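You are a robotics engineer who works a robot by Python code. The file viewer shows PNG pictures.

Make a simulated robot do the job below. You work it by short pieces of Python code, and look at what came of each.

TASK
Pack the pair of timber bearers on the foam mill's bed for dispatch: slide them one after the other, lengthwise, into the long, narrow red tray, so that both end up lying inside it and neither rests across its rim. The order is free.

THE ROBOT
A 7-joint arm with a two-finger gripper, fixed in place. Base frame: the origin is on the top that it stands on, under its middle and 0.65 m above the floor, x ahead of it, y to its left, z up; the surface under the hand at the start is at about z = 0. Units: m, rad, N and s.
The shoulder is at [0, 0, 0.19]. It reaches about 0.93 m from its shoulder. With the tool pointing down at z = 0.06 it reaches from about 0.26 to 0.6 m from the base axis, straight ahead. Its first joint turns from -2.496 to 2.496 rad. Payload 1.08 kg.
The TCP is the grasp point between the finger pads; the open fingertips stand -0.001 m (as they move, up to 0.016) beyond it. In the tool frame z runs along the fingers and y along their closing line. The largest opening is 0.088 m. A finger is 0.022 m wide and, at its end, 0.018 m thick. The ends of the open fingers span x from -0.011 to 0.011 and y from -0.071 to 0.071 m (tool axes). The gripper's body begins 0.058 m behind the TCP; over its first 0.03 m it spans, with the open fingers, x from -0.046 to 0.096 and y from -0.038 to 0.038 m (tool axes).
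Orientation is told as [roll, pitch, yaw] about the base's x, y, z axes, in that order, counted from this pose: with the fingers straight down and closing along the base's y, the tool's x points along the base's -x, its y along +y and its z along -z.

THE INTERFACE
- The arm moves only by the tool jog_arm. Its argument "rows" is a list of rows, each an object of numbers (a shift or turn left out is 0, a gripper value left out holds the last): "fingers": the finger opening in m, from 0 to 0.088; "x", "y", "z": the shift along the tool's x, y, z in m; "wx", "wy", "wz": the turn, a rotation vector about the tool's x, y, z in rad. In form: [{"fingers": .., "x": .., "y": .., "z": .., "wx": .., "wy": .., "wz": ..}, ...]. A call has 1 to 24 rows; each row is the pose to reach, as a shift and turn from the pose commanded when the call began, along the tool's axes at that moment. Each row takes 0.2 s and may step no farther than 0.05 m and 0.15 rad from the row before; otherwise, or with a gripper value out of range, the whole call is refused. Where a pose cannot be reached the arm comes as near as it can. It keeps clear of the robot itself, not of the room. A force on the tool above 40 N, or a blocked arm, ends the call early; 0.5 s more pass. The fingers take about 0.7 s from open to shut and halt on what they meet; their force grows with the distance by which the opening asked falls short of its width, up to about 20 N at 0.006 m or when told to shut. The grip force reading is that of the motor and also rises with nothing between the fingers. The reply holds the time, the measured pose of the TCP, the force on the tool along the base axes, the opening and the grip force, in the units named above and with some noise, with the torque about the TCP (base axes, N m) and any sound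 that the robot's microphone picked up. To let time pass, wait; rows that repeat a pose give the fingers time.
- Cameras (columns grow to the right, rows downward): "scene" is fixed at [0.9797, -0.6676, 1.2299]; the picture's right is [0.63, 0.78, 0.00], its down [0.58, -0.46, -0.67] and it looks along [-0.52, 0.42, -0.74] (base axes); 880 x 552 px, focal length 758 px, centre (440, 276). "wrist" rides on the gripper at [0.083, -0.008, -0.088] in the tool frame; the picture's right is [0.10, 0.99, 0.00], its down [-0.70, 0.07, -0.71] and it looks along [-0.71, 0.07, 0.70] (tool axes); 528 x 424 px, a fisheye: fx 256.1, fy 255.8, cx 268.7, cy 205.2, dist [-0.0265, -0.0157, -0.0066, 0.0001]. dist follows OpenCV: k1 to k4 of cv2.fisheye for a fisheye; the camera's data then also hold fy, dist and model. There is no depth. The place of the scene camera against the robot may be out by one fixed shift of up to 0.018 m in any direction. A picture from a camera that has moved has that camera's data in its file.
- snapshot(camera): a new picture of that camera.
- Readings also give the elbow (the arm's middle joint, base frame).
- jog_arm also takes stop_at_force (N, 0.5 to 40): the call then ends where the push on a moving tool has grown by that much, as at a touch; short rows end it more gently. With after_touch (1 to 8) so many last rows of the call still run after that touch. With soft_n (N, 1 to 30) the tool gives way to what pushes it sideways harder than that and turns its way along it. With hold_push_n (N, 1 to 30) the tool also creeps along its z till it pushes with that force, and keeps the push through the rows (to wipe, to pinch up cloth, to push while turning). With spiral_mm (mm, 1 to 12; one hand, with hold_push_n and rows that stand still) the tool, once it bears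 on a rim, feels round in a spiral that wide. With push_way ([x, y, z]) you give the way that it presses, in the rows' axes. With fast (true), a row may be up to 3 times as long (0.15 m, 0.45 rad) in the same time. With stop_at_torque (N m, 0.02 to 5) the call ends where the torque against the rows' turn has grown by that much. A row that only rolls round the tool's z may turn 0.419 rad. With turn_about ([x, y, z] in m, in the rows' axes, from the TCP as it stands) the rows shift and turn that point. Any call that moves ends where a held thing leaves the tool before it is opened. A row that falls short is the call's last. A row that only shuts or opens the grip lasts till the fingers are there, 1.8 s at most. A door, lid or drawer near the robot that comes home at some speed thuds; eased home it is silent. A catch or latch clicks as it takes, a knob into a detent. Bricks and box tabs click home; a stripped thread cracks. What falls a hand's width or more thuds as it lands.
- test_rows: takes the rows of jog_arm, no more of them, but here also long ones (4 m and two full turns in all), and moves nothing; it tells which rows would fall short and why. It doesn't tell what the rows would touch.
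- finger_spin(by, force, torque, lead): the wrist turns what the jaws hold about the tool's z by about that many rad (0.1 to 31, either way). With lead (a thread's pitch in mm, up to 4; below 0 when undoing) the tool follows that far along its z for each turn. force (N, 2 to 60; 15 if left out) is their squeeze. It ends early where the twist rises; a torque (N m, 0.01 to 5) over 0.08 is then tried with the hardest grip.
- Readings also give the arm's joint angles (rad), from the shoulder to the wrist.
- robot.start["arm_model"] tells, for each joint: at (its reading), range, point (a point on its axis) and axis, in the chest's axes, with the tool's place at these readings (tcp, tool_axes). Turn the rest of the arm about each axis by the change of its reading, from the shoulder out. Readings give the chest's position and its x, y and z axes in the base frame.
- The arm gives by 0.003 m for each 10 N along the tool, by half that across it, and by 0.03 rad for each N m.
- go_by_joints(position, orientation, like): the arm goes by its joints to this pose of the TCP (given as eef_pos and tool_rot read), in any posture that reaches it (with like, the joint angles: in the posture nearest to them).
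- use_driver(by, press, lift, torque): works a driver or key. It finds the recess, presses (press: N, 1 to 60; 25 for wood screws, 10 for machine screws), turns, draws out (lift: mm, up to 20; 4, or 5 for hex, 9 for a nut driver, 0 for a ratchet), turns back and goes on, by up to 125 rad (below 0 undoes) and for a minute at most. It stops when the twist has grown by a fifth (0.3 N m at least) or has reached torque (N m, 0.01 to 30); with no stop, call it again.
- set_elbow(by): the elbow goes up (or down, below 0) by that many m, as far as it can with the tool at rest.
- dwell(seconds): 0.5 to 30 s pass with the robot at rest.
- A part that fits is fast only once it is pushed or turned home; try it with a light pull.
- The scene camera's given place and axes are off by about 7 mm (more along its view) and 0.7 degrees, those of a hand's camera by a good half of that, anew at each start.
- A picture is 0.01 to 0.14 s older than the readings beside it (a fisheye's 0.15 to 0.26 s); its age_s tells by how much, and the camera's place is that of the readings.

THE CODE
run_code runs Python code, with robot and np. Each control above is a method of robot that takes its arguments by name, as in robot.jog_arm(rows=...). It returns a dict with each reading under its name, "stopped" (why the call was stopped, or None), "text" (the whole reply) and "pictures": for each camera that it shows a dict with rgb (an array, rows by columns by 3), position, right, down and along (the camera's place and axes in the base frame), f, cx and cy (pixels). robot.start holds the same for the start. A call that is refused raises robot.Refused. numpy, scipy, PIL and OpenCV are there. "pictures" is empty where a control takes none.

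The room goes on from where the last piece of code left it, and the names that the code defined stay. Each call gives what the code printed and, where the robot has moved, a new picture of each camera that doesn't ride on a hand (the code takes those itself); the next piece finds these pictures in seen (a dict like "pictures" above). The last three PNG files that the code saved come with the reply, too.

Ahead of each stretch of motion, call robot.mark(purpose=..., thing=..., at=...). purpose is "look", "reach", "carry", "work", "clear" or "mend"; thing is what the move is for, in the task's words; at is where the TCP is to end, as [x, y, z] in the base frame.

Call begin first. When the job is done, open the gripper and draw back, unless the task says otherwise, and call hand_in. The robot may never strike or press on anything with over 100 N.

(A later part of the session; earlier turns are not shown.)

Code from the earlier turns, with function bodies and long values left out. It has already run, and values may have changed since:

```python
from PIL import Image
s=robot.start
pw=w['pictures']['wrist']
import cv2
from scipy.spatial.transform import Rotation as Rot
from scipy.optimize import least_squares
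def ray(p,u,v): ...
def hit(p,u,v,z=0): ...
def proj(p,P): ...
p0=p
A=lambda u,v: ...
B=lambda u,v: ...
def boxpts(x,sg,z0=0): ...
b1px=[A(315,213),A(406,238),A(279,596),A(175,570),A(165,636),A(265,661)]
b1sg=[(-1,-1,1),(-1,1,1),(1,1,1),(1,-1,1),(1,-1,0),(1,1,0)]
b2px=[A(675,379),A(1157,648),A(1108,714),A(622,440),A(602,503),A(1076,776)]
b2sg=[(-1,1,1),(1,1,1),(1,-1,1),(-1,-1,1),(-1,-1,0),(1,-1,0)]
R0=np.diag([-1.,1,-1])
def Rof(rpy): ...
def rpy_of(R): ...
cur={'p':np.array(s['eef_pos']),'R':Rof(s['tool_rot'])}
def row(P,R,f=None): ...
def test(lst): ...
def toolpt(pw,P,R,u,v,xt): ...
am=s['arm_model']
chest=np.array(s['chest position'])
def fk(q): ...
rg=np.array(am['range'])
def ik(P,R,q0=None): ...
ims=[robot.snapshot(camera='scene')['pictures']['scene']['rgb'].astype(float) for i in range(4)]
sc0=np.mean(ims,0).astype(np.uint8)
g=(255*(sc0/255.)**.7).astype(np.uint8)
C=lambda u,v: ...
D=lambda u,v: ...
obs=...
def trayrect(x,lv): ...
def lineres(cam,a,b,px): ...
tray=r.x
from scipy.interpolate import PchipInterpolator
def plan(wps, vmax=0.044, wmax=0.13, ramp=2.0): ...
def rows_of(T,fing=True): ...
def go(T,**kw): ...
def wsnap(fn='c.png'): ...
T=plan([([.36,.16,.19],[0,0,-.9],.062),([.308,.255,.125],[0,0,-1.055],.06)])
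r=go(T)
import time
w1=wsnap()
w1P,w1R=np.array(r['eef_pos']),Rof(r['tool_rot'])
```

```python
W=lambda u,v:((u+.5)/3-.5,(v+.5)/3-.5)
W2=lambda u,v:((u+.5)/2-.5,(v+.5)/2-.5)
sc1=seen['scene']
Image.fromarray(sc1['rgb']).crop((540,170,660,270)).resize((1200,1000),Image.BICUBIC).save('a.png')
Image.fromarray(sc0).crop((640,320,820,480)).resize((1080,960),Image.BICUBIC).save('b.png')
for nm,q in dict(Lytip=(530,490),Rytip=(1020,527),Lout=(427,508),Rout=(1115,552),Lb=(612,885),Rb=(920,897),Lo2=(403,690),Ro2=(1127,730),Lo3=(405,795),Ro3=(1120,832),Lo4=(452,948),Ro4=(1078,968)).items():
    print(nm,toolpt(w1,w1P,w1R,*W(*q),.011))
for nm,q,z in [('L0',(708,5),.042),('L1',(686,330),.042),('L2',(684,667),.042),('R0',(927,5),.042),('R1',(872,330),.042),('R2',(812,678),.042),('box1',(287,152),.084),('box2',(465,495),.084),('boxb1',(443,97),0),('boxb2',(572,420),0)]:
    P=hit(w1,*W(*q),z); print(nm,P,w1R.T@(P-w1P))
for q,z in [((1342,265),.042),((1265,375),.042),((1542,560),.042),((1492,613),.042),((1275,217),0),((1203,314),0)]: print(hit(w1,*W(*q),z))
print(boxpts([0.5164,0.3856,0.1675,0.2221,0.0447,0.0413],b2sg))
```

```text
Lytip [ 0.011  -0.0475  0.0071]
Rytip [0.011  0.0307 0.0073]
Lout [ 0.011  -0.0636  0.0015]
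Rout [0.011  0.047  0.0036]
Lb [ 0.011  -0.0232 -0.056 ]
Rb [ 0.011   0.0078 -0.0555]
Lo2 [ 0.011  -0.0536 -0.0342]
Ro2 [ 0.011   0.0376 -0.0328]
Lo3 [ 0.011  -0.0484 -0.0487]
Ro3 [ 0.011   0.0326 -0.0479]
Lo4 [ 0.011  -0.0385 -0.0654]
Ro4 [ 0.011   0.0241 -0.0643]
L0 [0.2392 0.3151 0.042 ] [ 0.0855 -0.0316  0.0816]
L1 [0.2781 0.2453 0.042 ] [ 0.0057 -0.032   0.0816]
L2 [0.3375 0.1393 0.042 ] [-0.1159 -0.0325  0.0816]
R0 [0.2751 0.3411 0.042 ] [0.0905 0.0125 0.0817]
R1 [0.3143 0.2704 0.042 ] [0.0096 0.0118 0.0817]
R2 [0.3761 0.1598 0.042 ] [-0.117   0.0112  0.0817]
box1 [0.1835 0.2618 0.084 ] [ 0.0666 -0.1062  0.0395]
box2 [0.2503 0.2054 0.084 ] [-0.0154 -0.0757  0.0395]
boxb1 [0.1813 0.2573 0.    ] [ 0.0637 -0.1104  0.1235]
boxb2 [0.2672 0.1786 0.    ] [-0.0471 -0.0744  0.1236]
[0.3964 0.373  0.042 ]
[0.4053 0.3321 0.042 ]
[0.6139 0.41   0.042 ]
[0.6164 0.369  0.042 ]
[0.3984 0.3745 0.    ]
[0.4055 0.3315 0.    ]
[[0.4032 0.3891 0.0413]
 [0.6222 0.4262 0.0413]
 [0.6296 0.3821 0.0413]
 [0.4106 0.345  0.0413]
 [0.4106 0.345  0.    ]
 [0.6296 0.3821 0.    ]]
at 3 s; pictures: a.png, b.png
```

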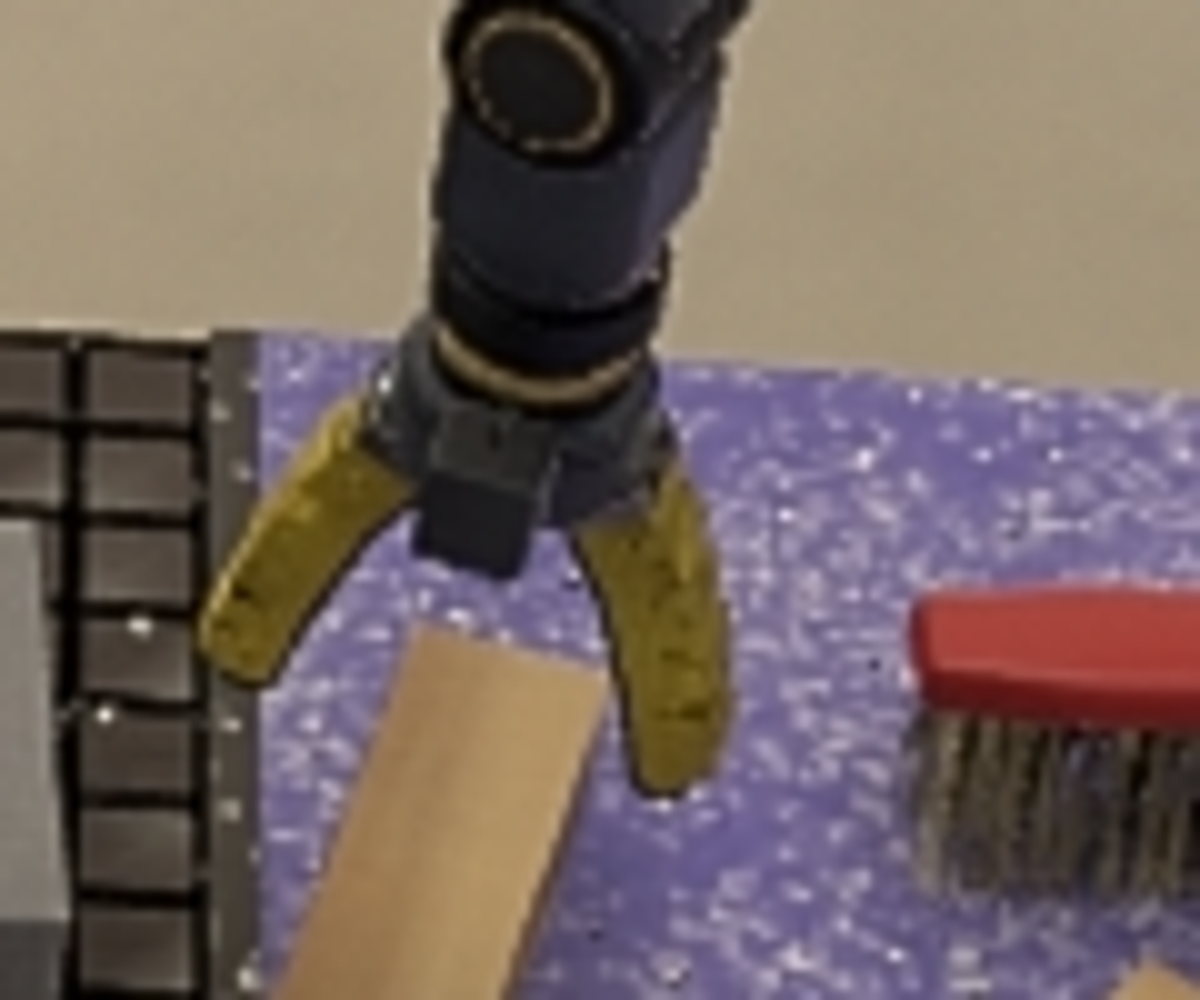

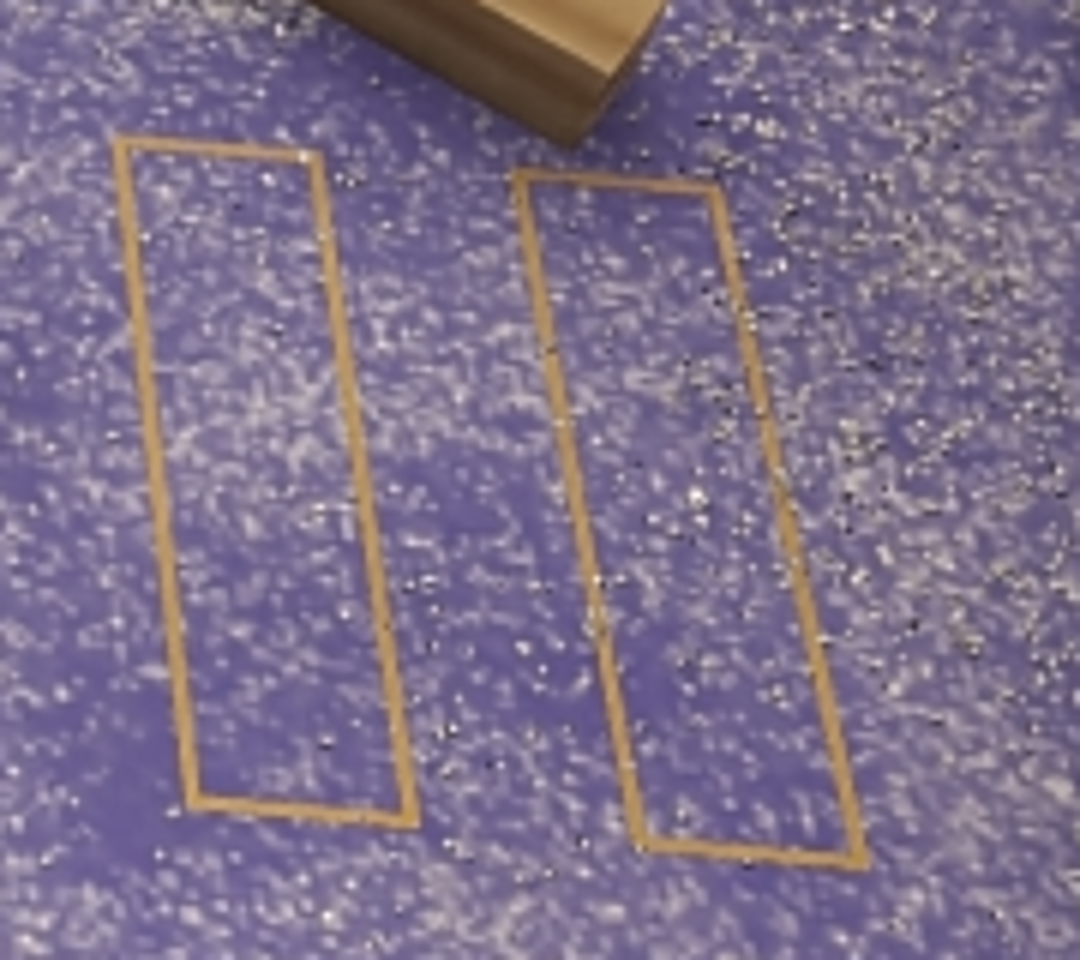

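```python
E=lambda u,v:(640+(u+.5)/6-.5,320+(v+.5)/6-.5)
Fq=lambda u,v:(540+(u+.5)/10-.5,170+(v+.5)/10-.5)
Rct=R0.T@np.array([pw['right'],pw['down'],pw['along']]).T
print(R0.T@(pw['position']-np.array(s['eef_pos'])), w1R.T@(w1['position']-w1P))
pct=np.array([.083,-.0083,-.0882])
def toolpose(c):
    R=np.array([c['right'],c['down'],c['along']]).T@Rct.T
    return np.array(c['position'])-R@pct,R
print(toolpose(pw)[0],toolpose(w1)[0],rpy_of(toolpose(w1)[1]))
def adjS(c,d):
    M=Rot.from_rotvec(d[3:6]).as_matrix(); o=dict(c); o['position']=np.array(c['position'])+d[:3]
    for k in('right','down','along'): o[k]=M@c[k]
    return o
def adjW(c,d):
    R=toolpose(c)[1]; return adjS(c,np.r_[R@d[:3],R@d[3:6]])
rect_s=[E(121,145),E(316,158),E(410,820),E(192,802),E(645,845),E(861,860),E(520,177)]
rect_w1=[W(1215,600),W(1326,586),W(1209,840),W(1127,855),W(1289,820),W(1352,803),W(1422,572)]
rect_w0={0:W2(975,294),1:W2(978,330),4:W2(826,459),5:W2(835,482),6:W2(979,371)}
def unpack(x): return x[:6],x[6:12],x[12],np.r_[x[13:16],x[19:22]],np.r_[x[16:19],x[19:22]],x[22:36].reshape(7,2),x[36:38],x[38:40]
def res(x):
    ds,dw,z0,B1,B2,rp,ft,fb=unpack(x)
    S=adjS(p0,ds); c0=adjW(pw,dw); c1=adjW(w1,dw); o=[]
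    o+=list(ds[:3]/.008)+list(ds[3:]/.008)+list(dw[:3]/.003)+list(dw[3:]/.005)+[z0/.002]
    o+=list((proj(S,boxpts(B1,b1sg,z0))-b1px).ravel()/.5)+list((proj(S,boxpts(B2,b2sg,z0))-b2px).ravel()/.5)
    P=np.c_[rp,np.full(7,z0)]
    o+=list((proj(S,P)-rect_s).ravel()/.4)+list((proj(c1,P)-rect_w1).ravel()/.8)+list((proj(c0,P[list(rect_w0)])-list(rect_w0.values())).ravel()/.8)
    o+=list((proj(c1,boxpts(B1,[(1,-1,1),(1,1,1)],z0))-[W(684,667),W(812,678)]).ravel()/.8)
    for sd,pp in((-1,[W(708,5),W(686,330)]),(1,[W(927,5),W(872,330)])):
        a,b=boxpts(B1,[(-1,sd,1),(1,sd,1)],z0); o+=[lineres(c1,a,b,q)/.8 for q in pp]
    o+=list((proj(c1,boxpts(B2,[(-1,1,1),(-1,-1,1),(1,1,1),(1,-1,1),(-1,1,0),(-1,-1,0)],z0))-[W(1342,265),W(1265,375),W(1542,560),W(1492,613),W(1275,217),W(1203,314)]).ravel()/1.)
    Pt,Rt=toolpose(w1)
    for f_,pp in((ft,[W(530,490),W(1020,527)]),(fb,[W(612,885),W(920,897)])):
        o+=list((proj(c1,Pt+np.array([[.011,-f_[0],f_[1]],[.011,f_[0],f_[1]]])@Rt.T)-pp).ravel()/1.5)
    o+=list((proj(S,Pt+np.array([[-.011,-ft[0],ft[1]],[-.011,ft[0],ft[1]]])@Rt.T)-[Fq(262,683),Fq(642,792)]).ravel()/.8)
    return np.array(o)
x0=np.r_[np.zeros(13),.3079,.2549,-1.055,.5164,.3856,.1675,.223,.043,.042,np.array([hit(p0,*q)[:2] for q in rect_s]).ravel(),.039,.007,.0155,-.056]
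r=least_squares(res,x0,x_scale=.01); xb=r.x
for a in unpack(xb): print(a)
print(np.round(r.fun,1))
```

```text
[ 0.0831 -0.0089 -0.0886] [ 0.0819 -0.0111 -0.087 ]
[ 0.4931 -0.2138  0.2492] [0.3068 0.2535 0.1228] [ 0.0027 -0.0027 -1.0573]
[-0.0057  0.0024 -0.0015 -0.0052 -0.0039  0.0012]
[-0.0016  0.0046 -0.0022 -0.0035 -0.004  -0.0034]
-0.0008803871655710218
[ 0.3106  0.2437 -1.0571  0.2202  0.0437  0.043 ]
[0.5178 0.3732 0.1719 0.2202 0.0437 0.043 ]
[[0.5323 0.2564]
 [0.5768 0.302 ]
 [0.7523 0.1275]
 [0.7075 0.0817]
 [0.8013 0.1758]
 [0.8447 0.2211]
 [0.6251 0.3495]]
[0.039  0.0029]
[ 0.0154 -0.0594]
[-0.7  0.3 -0.2 -0.6 -0.5  0.1 -0.5  1.5 -0.7 -0.7 -0.8 -0.7 -0.4 -1.
  0.   1.2  0.3  0.   0.7 -0.1 -1.2 -0.7 -1.   0.2  1.2  0.3  0.7  0.5
 -0.2 -0.1 -0.6 -0.1 -0.7 -0.1  0.9  0.1  0.9  0.1 -0.7 -0.9 -0.1 -0.1
  0.1  0.1 -0.1  0.2 -0.4 -0.1  0.2  0.3 -0.2  0.4  1.4  0.9  0.2  0.1
 -0.3 -0.1  0.5 -0.3  0.3  0.4 -0.2  0.2  0.7  0.1 -0.6  0.1  1.5 -0.7
  0.2 -0.1 -0.4 -0.3 -1.4  0.5  0.4 -0.2 -0.6  0.6  0.8 -1.1 -0.4  1.5
  0.4 -0.6  0.1 -0.3 -1.4 -0.6  0.6 -0.8 -0.5 -0.5 -0.7  0.2 -0.1  0.7
  0.4 -0.1 -0.5 -0.2  0.5  0.5  1.  -0.4 -0.1]
at 3 s; pictures: none, as the robot has not moved
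```

```python
w=robot.snapshot(camera='wrist'); print(w['text']); w1b=w['pictures']['wrist']
print(toolpose(w1b)[0],rpy_of(toolpose(w1b)[1]))
ds,dw,z0,B1,B2=unpack(xb)[:5]
def draw(c,segs,fn,k=3,col=(0,255,0),crop=None):
    I=cv2.resize(c['rgb'],None,fx=k,fy=k,interpolation=cv2.INTER_CUBIC)
    for a,b in segs:
        q=(proj(c,np.linspace(a,b,30))+.5)*k-.5
        cv2.polylines(I,[np.round(q*8).astype(np.int32)],False,col,1,cv2.LINE_AA,3)
    I=Image.fromarray(I)
    if crop: I=I.crop([v*k for v in crop])
    I.save(fn)
def topsegs(B,z=0):
    P=boxpts(B,[(-1,-1,1),(-1,1,1),(1,1,1),(1,-1,1)],z); return [(P[i],P[(i+1)%4]) for i in range(4)]
draw(adjW(w1b,dw),topsegs(B1,z0)+topsegs(B2,z0),'c.png')
S0=adjS(p0,ds)
r=least_squares(lambda x:[lineres(S0,*trayrect(x,lv)[sd],px) for lv,sd,px in obs],tray); tray=r.x; print(tray)
def tp(al,lat,z):
    a=tray[2]; return np.array([tray[0]+al*np.cos(a)-lat*np.sin(a),tray[1]+al*np.sin(a)+lat*np.cos(a),z])
ya=tray[2]
test([([.310,.247,.025],[0,0,-1.057]),([.32,.24,.15],[0,0,-1.057]),([.39,0,.17],[0,0,-.95]),([.28,-.27,.16],[0,0,-.85]),(tp(0,-.028,.125),[0,0,ya]),(tp(-.065,-.028,.03),[0,0,ya])])
```

```text
taken
[0.3068 0.2535 0.1228] [ 0.0027 -0.0027 -1.0573]
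[ 0.0137 -0.3461 -0.7693  0.394   0.1599  0.0699  0.0123  0.001 ]
every row is in reach
at 3 s; pictures: scene, c.png
```

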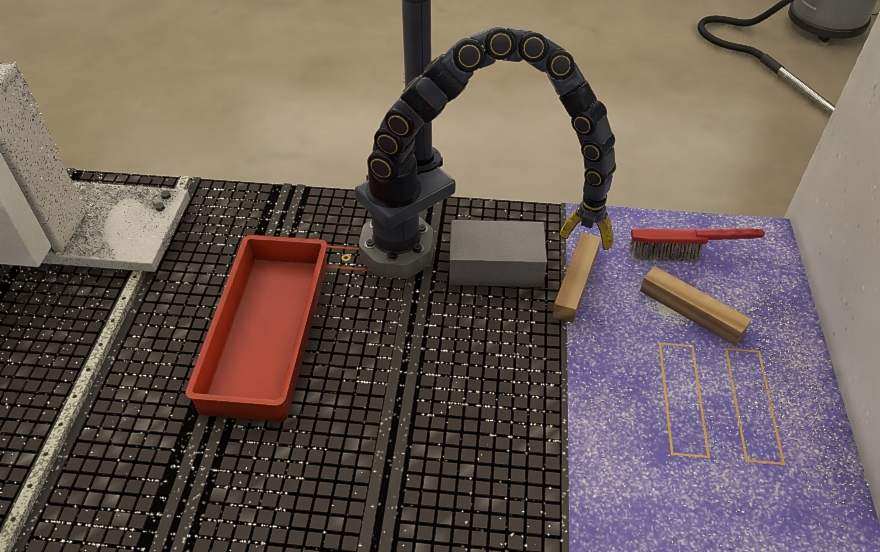

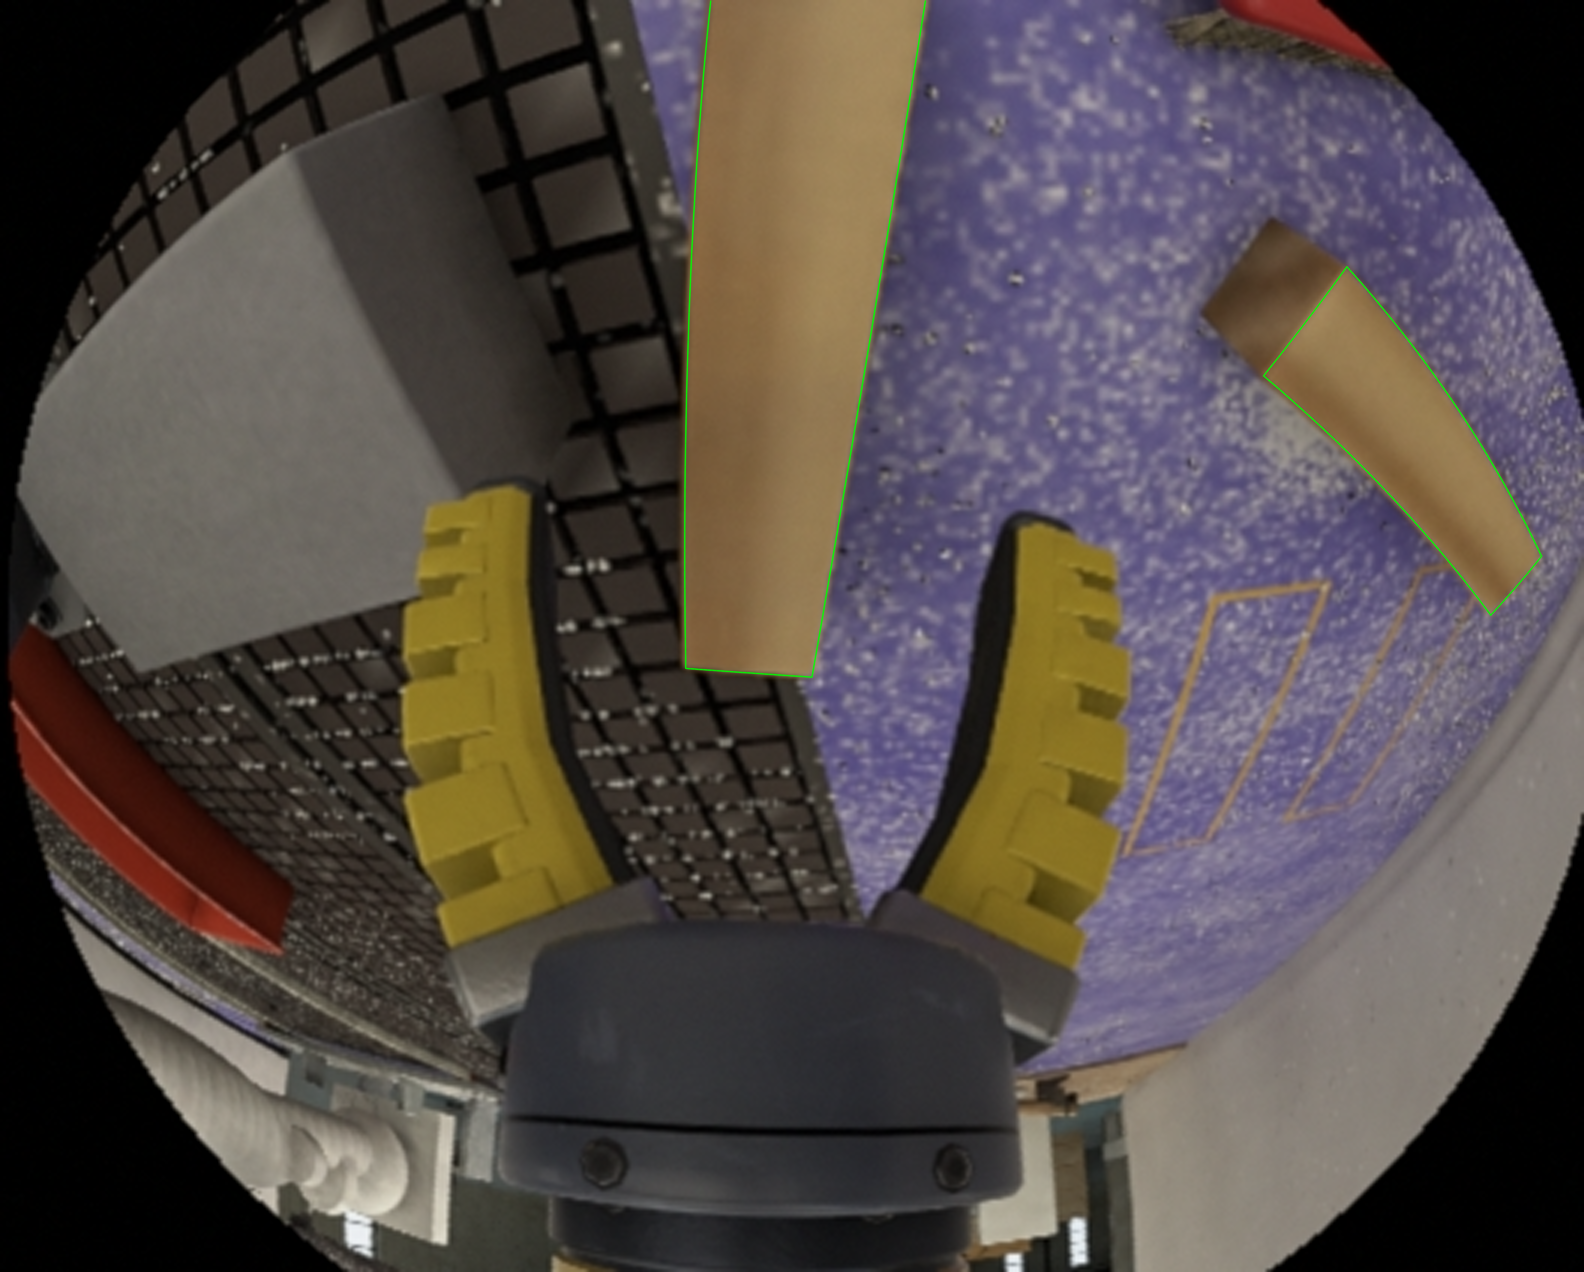

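```python
G1=[.3108,.2455,.026]
robot.mark(purpose='reach',thing='first timber bearer',at=G1)
T=plan([([.3106,.2465,.07],[0,0,-1.057],None),(G1,[0,0,-1.057],None)],vmax=.025)
r=go(T)
if r['stopped'] is None and np.linalg.norm(r['wrist_force'])<3:
    r=robot.jog_arm(rows=[{'fingers':0.0}]); cur['f']=0.0; print(r['text'])
w2=wsnap(); print(toolpose(w2)[0],rpy_of(toolpose(w2)[1]))
```

```text
time_s: 4.8
eef_pos: [0.3104, 0.2463, 0.0533]
tool_rot: [-0.033, -0.003, -1.055]
wrist_force: [1.8, -1.3, 4.5]
ft_torque: [-0.12, 0.19, 0.04]
gripper_width: 0.0715
grip_force: 3.9
joint angles: [-0.436, 0.298, -0.314, 0.436, 0.771, 0.192, 1.309]
elbow: [0.2335, 0.229, 0.4302]
joints allow a turn about the tool's z of: [1.745, -5.236]
chest position: [-0.0008, 0.0004, 0.2754]
chest axes: [[1.0, 0.0, 0.0], [0.0, 1.0, 0.0], [0.0, 0.0, 1.0]]
stops so far: 1, the hardest at 43 N
stopped in row 6: the force on the tool passed its limit at 43 N (the readings are from after the stop); the commanded pose is now the measured one
[0.3099 0.245  0.0539] [-0.0293 -0.0037 -1.0548]
at 5 s; hardest force stop 43 N; pictures: scene, c.png
```

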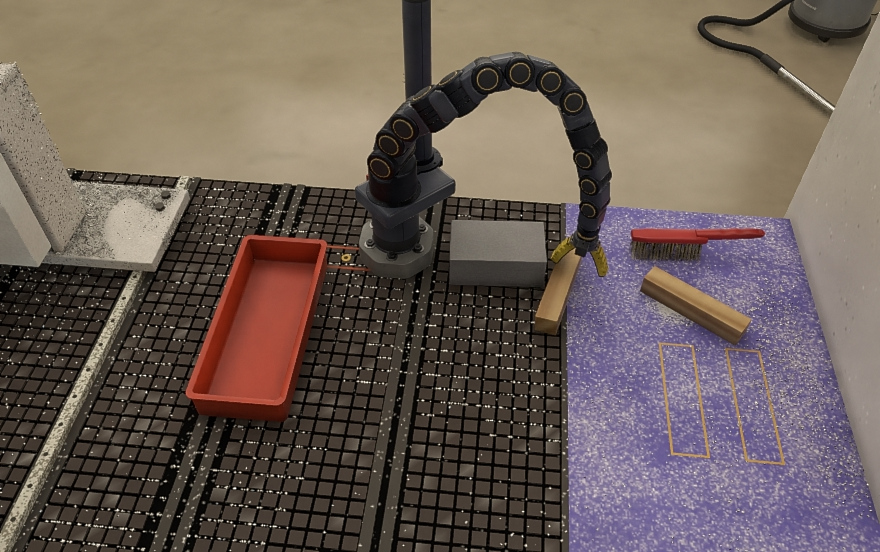

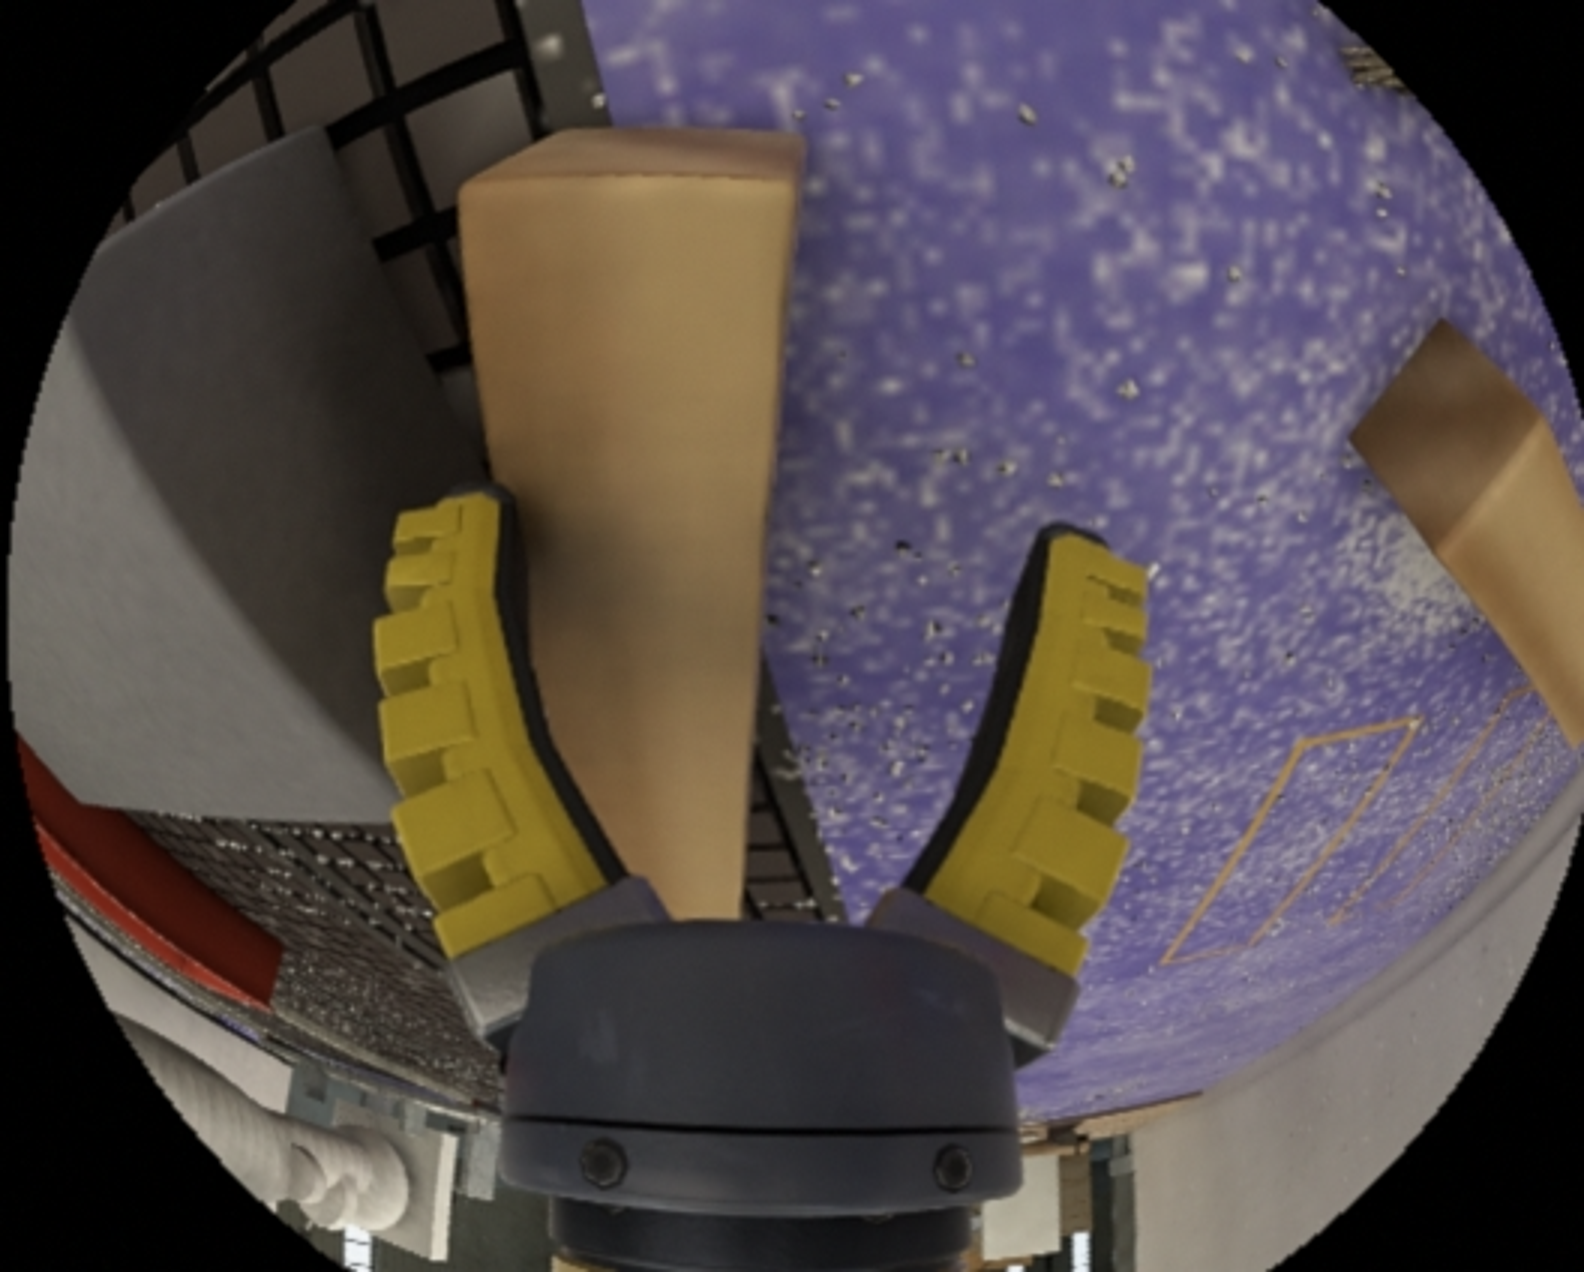

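```python
ims=[robot.snapshot(camera='scene')['pictures']['scene']['rgb'].astype(float) for i in range(3)]
sc2=np.mean(ims,0).astype(np.uint8)
Image.fromarray(sc2).crop((500,210,640,350)).resize((1400,1400),Image.BICUBIC).save('a.png')
Image.fromarray(np.clip(np.abs(sc2.astype(float)-sc0)*3,0,255).astype(np.uint8)).resize((1320,828)).save('b.png')
c2=adjW(w2,dw); P2,R2=toolpose(w2)
for nm,q,z in [('TL',(462,185),.042),('TR',(795,180),.042),('L',(490,470),.042),('R',(768,500),.042),('R',(740,915),.042),('BL',(565,130),-.001),('BR',(805,135),-.001),('boxb',(322,125),-.001),('boxb',(470,450),-.001),('boxt',(72,335),.075),('boxt',(380,775),.075),('boxt',(380,822),.075),('boxt',(85,803),.075)]:
    P=hit(c2,*W(*q),z); print(nm,P,R2.T@(P-P2))
for nm,q in dict(Lytip=(500,497),Rytip=(1052,535),Lout=(397,517),Rout=(1147,570),Lo1=(375,622),Lo2=(380,705),Lo3=(393,810)).items():
    print(nm,toolpt(c2,P2,R2,*W(*q),.011))
c1=adjW(w1,dw)
def tri(l):
    Am=np.zeros((3,3)); b=np.zeros(3)
    for c,q in l:
        d=ray(c,*q); M=np.eye(3)-np.outer(d,d); Am+=M; b+=M@c['position']
    return np.linalg.solve(Am,b)
print('box top far',tri([(c1,W(287,152)),(S0,A(120,160))]),'near',tri([(c1,W(572,420)),(S0,A(125,487))]),hit(S0,*A(135,360),.078))
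```

```text
TL [0.2381 0.2707 0.042 ] [ 0.0578 -0.0494  0.0131]
TR [0.2784 0.2948 0.042 ] [ 0.0589 -0.0025  0.0118]
L [0.2626 0.2262 0.042 ] [ 0.007  -0.0501  0.0134]
R [0.3057 0.2484 0.042 ] [ 0.0051 -0.0016  0.0119]
R [0.3947 0.0957 0.042 ] [-0.1717  0.0005  0.0125]
BL [ 0.2394  0.272  -0.001 ] [ 0.0584 -0.0464  0.0561]
BR [ 0.2786  0.2946 -0.001 ] [ 0.0588 -0.0012  0.0547]
boxb [ 0.1852  0.2514 -0.001 ] [ 0.0673 -0.1037  0.0577]
boxb [ 0.2532  0.1912 -0.001 ] [-0.0187 -0.0743  0.0572]
boxt [0.1862 0.2399 0.075 ] [ 0.0565 -0.1107 -0.0181]
boxt [0.2662 0.1687 0.075 ] [-0.0449 -0.0763 -0.0187]
boxt [0.2696 0.1447 0.075 ] [-0.0675 -0.0852 -0.0184]
boxt [ 0.1336 -0.0136  0.075 ] [-0.1381 -0.2815 -0.0124]
Lytip [ 0.011  -0.0435  0.0006]
Rytip [0.011  0.0438 0.0021]
Lout [ 0.011  -0.0595 -0.0054]
Rout [ 0.011   0.0596 -0.0041]
Lo1 [ 0.011  -0.0537 -0.0274]
Lo2 [ 0.011  -0.0476 -0.0408]
Lo3 [ 0.011  -0.041  -0.0546]
box top far [0.1838 0.258  0.0771] near [0.2759 0.1793 0.0009] [0.2742 0.1789 0.078 ]
at 5 s; pictures: a.png, b.png
```

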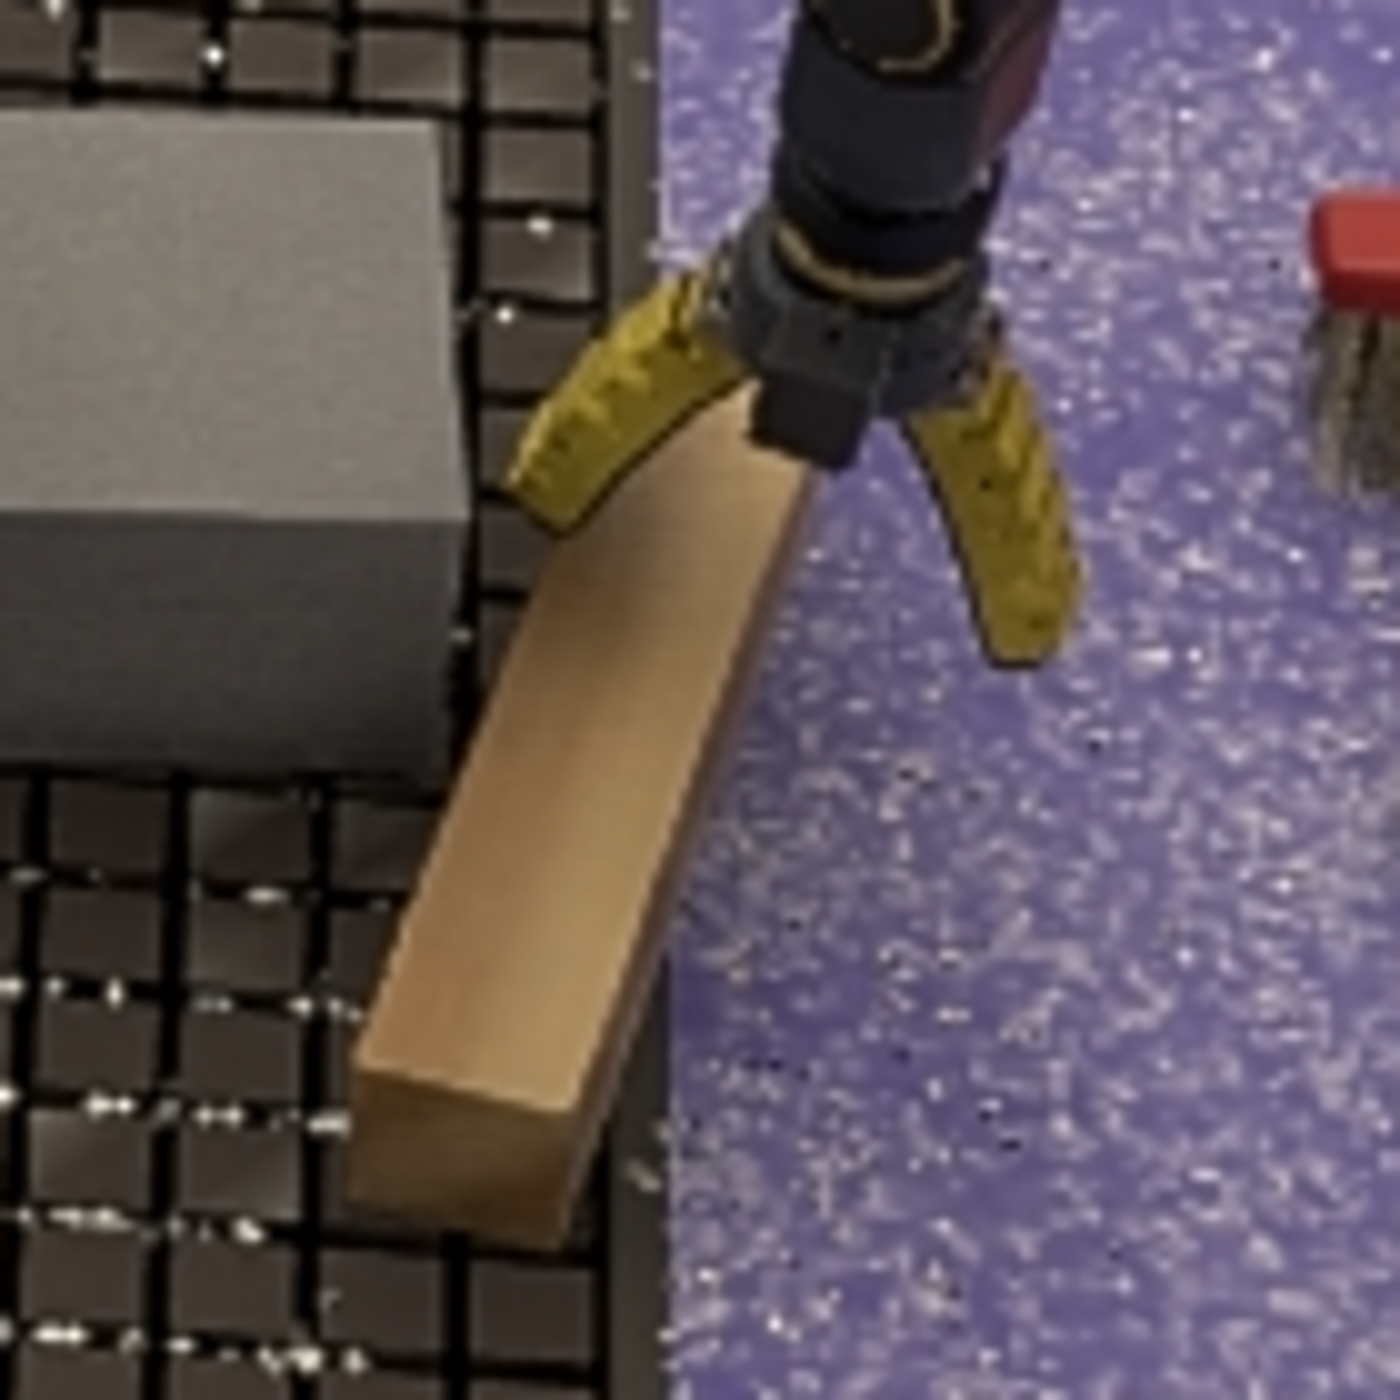

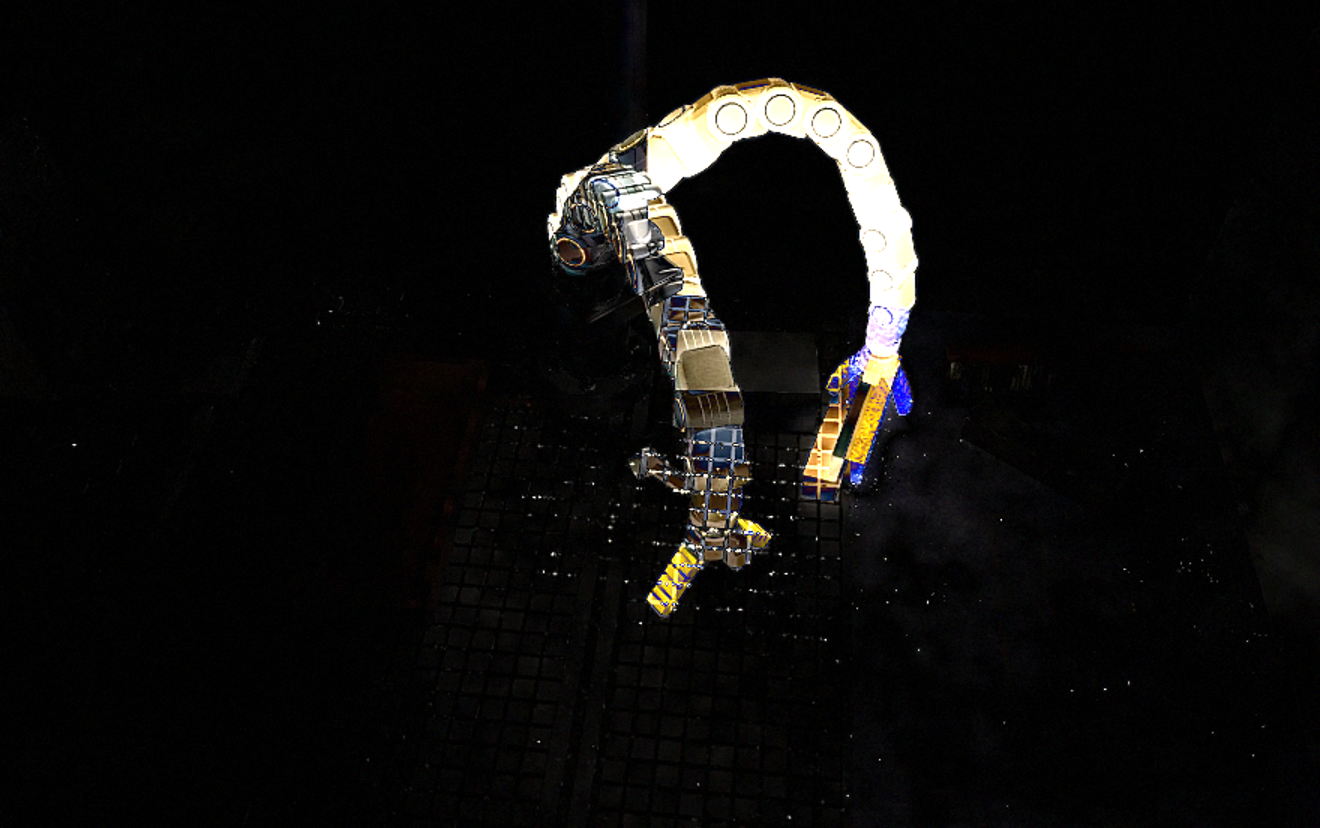

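```python
cur['f']=.0715
robot.mark(purpose='mend',thing='first timber bearer',at=[.321,.175,.10])
T=plan([([.3108,.2460,.086],[0,0,-1.055],.068),([.316,.215,.106],[0,0,-1.052],.058),([.321,.175,.10],[0,0,-1.05],.058)],vmax=.028)
r=go(T)
time.sleep(.3)
w3=wsnap(); print(toolpose(w3)[0],rpy_of(toolpose(w3)[1]))
```

```text
time_s: 6.5
eef_pos: [0.3227, 0.1743, 0.0983]
tool_rot: [0.012, 0.005, -1.042]
wrist_force: [-0.3, -0.2, -0.7]
ft_torque: [0.0, 0.0, 0.01]
gripper_width: 0.0593
grip_force: 3.3
joint angles: [-0.4, 0.23, -0.188, 0.508, 0.693, 0.155, 1.056]
elbow: [0.2426, 0.1692, 0.4808]
joints allow a turn about the tool's z of: [2.094, -5.236]
chest position: [-0.0008, 0.0004, 0.2754]
chest axes: [[1.0, 0.0, 0.0], [0.0, 1.0, 0.0], [0.0, 0.0, 1.0]]
stops so far: 1, the hardest at 43 N
[0.3218 0.1734 0.0992] [ 0.0131  0.0023 -1.0435]
at 6 s; pictures: scene, c.png
```

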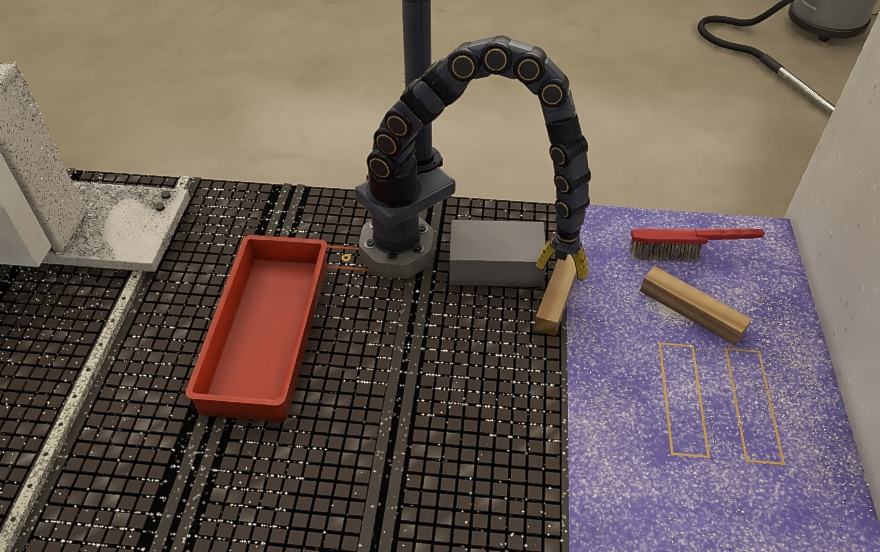

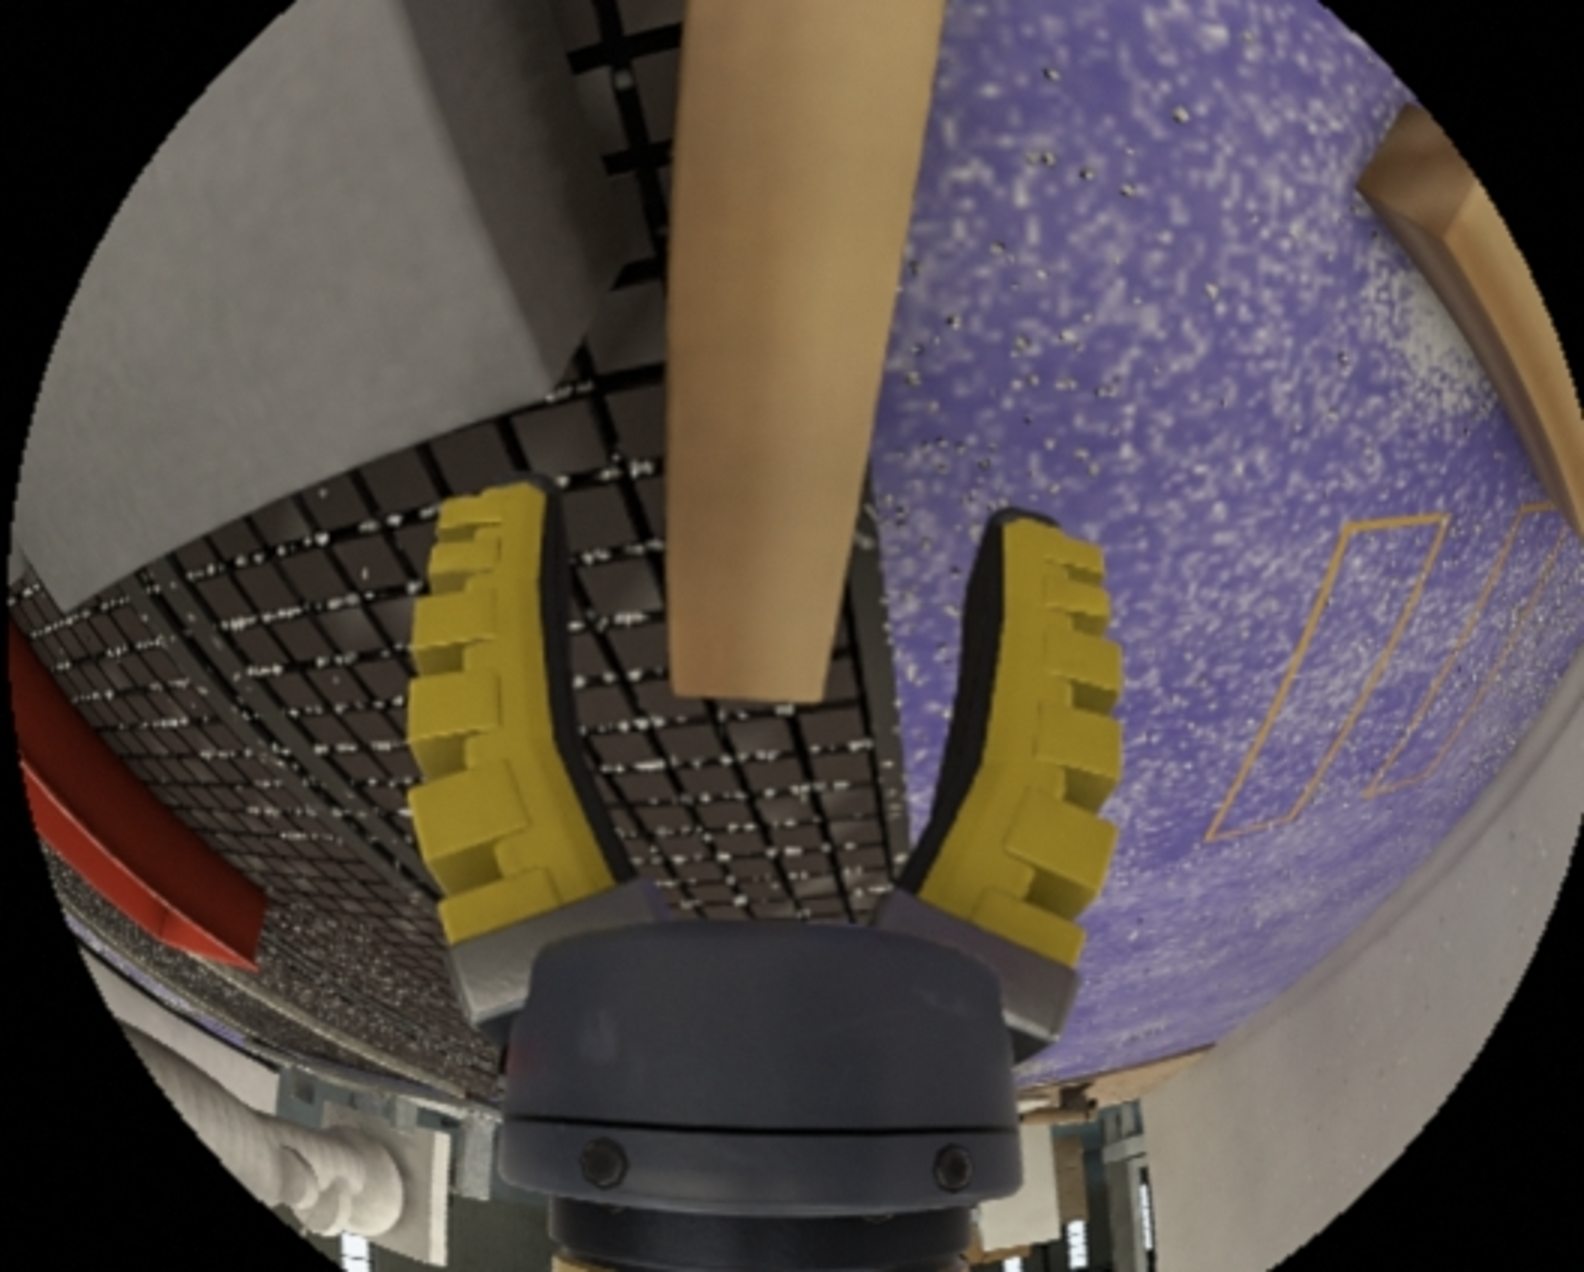

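```python
c3=adjW(w3,dw); P3,R3=toolpose(w3)
for nm,q,z in [('L',(686,5),.042),('L',(667,350),.042),('Lend',(674,694),.042),('R',(944,5),.042),('R',(887,350),.042),('Rend',(823,703),.042),('boxt',(548,392),.077),('boxt',(350,470),.077),('boxb',(585,342),0)]:
    P=hit(c3,*W(*q),z); print(nm,P,cur['R'].T@(P-cur['p']))
P=tri([(c3,W(548,392)),(S0,A(135,360))]); print(P,cur['R'].T@(P-cur['p']))
g=(255*(w3['rgb']/255.)**.5).astype(np.uint8)
Image.fromarray(g).crop((100,0,260,180)).resize((960,1080),Image.BICUBIC).save('a.png')
```

```text
L [0.2583 0.2341 0.042 ] [ 0.0824 -0.025   0.058 ]
L [0.2959 0.1695 0.042 ] [ 0.0077 -0.0245  0.058 ]
Lend [0.354  0.0711 0.042 ] [-0.1065 -0.023   0.058 ]
R [0.2951 0.2616 0.042 ] [0.088  0.0206 0.058 ]
R [0.3337 0.1963 0.042 ] [0.0121 0.0216 0.058 ]
Rend [0.394  0.0944 0.042 ] [-0.1063  0.0232  0.058 ]
boxt [0.2779 0.1686 0.077 ] [ 0.0159 -0.0406  0.023 ]
boxt [0.2479 0.1313 0.077 ] [-0.0016 -0.0851  0.023 ]
boxb [0.2806 0.1391 0.    ] [-0.0111 -0.0529  0.1   ]
[0.2781 0.1738 0.0849] [ 0.0203 -0.0378  0.0151]
at 6 s; pictures: a.png
```

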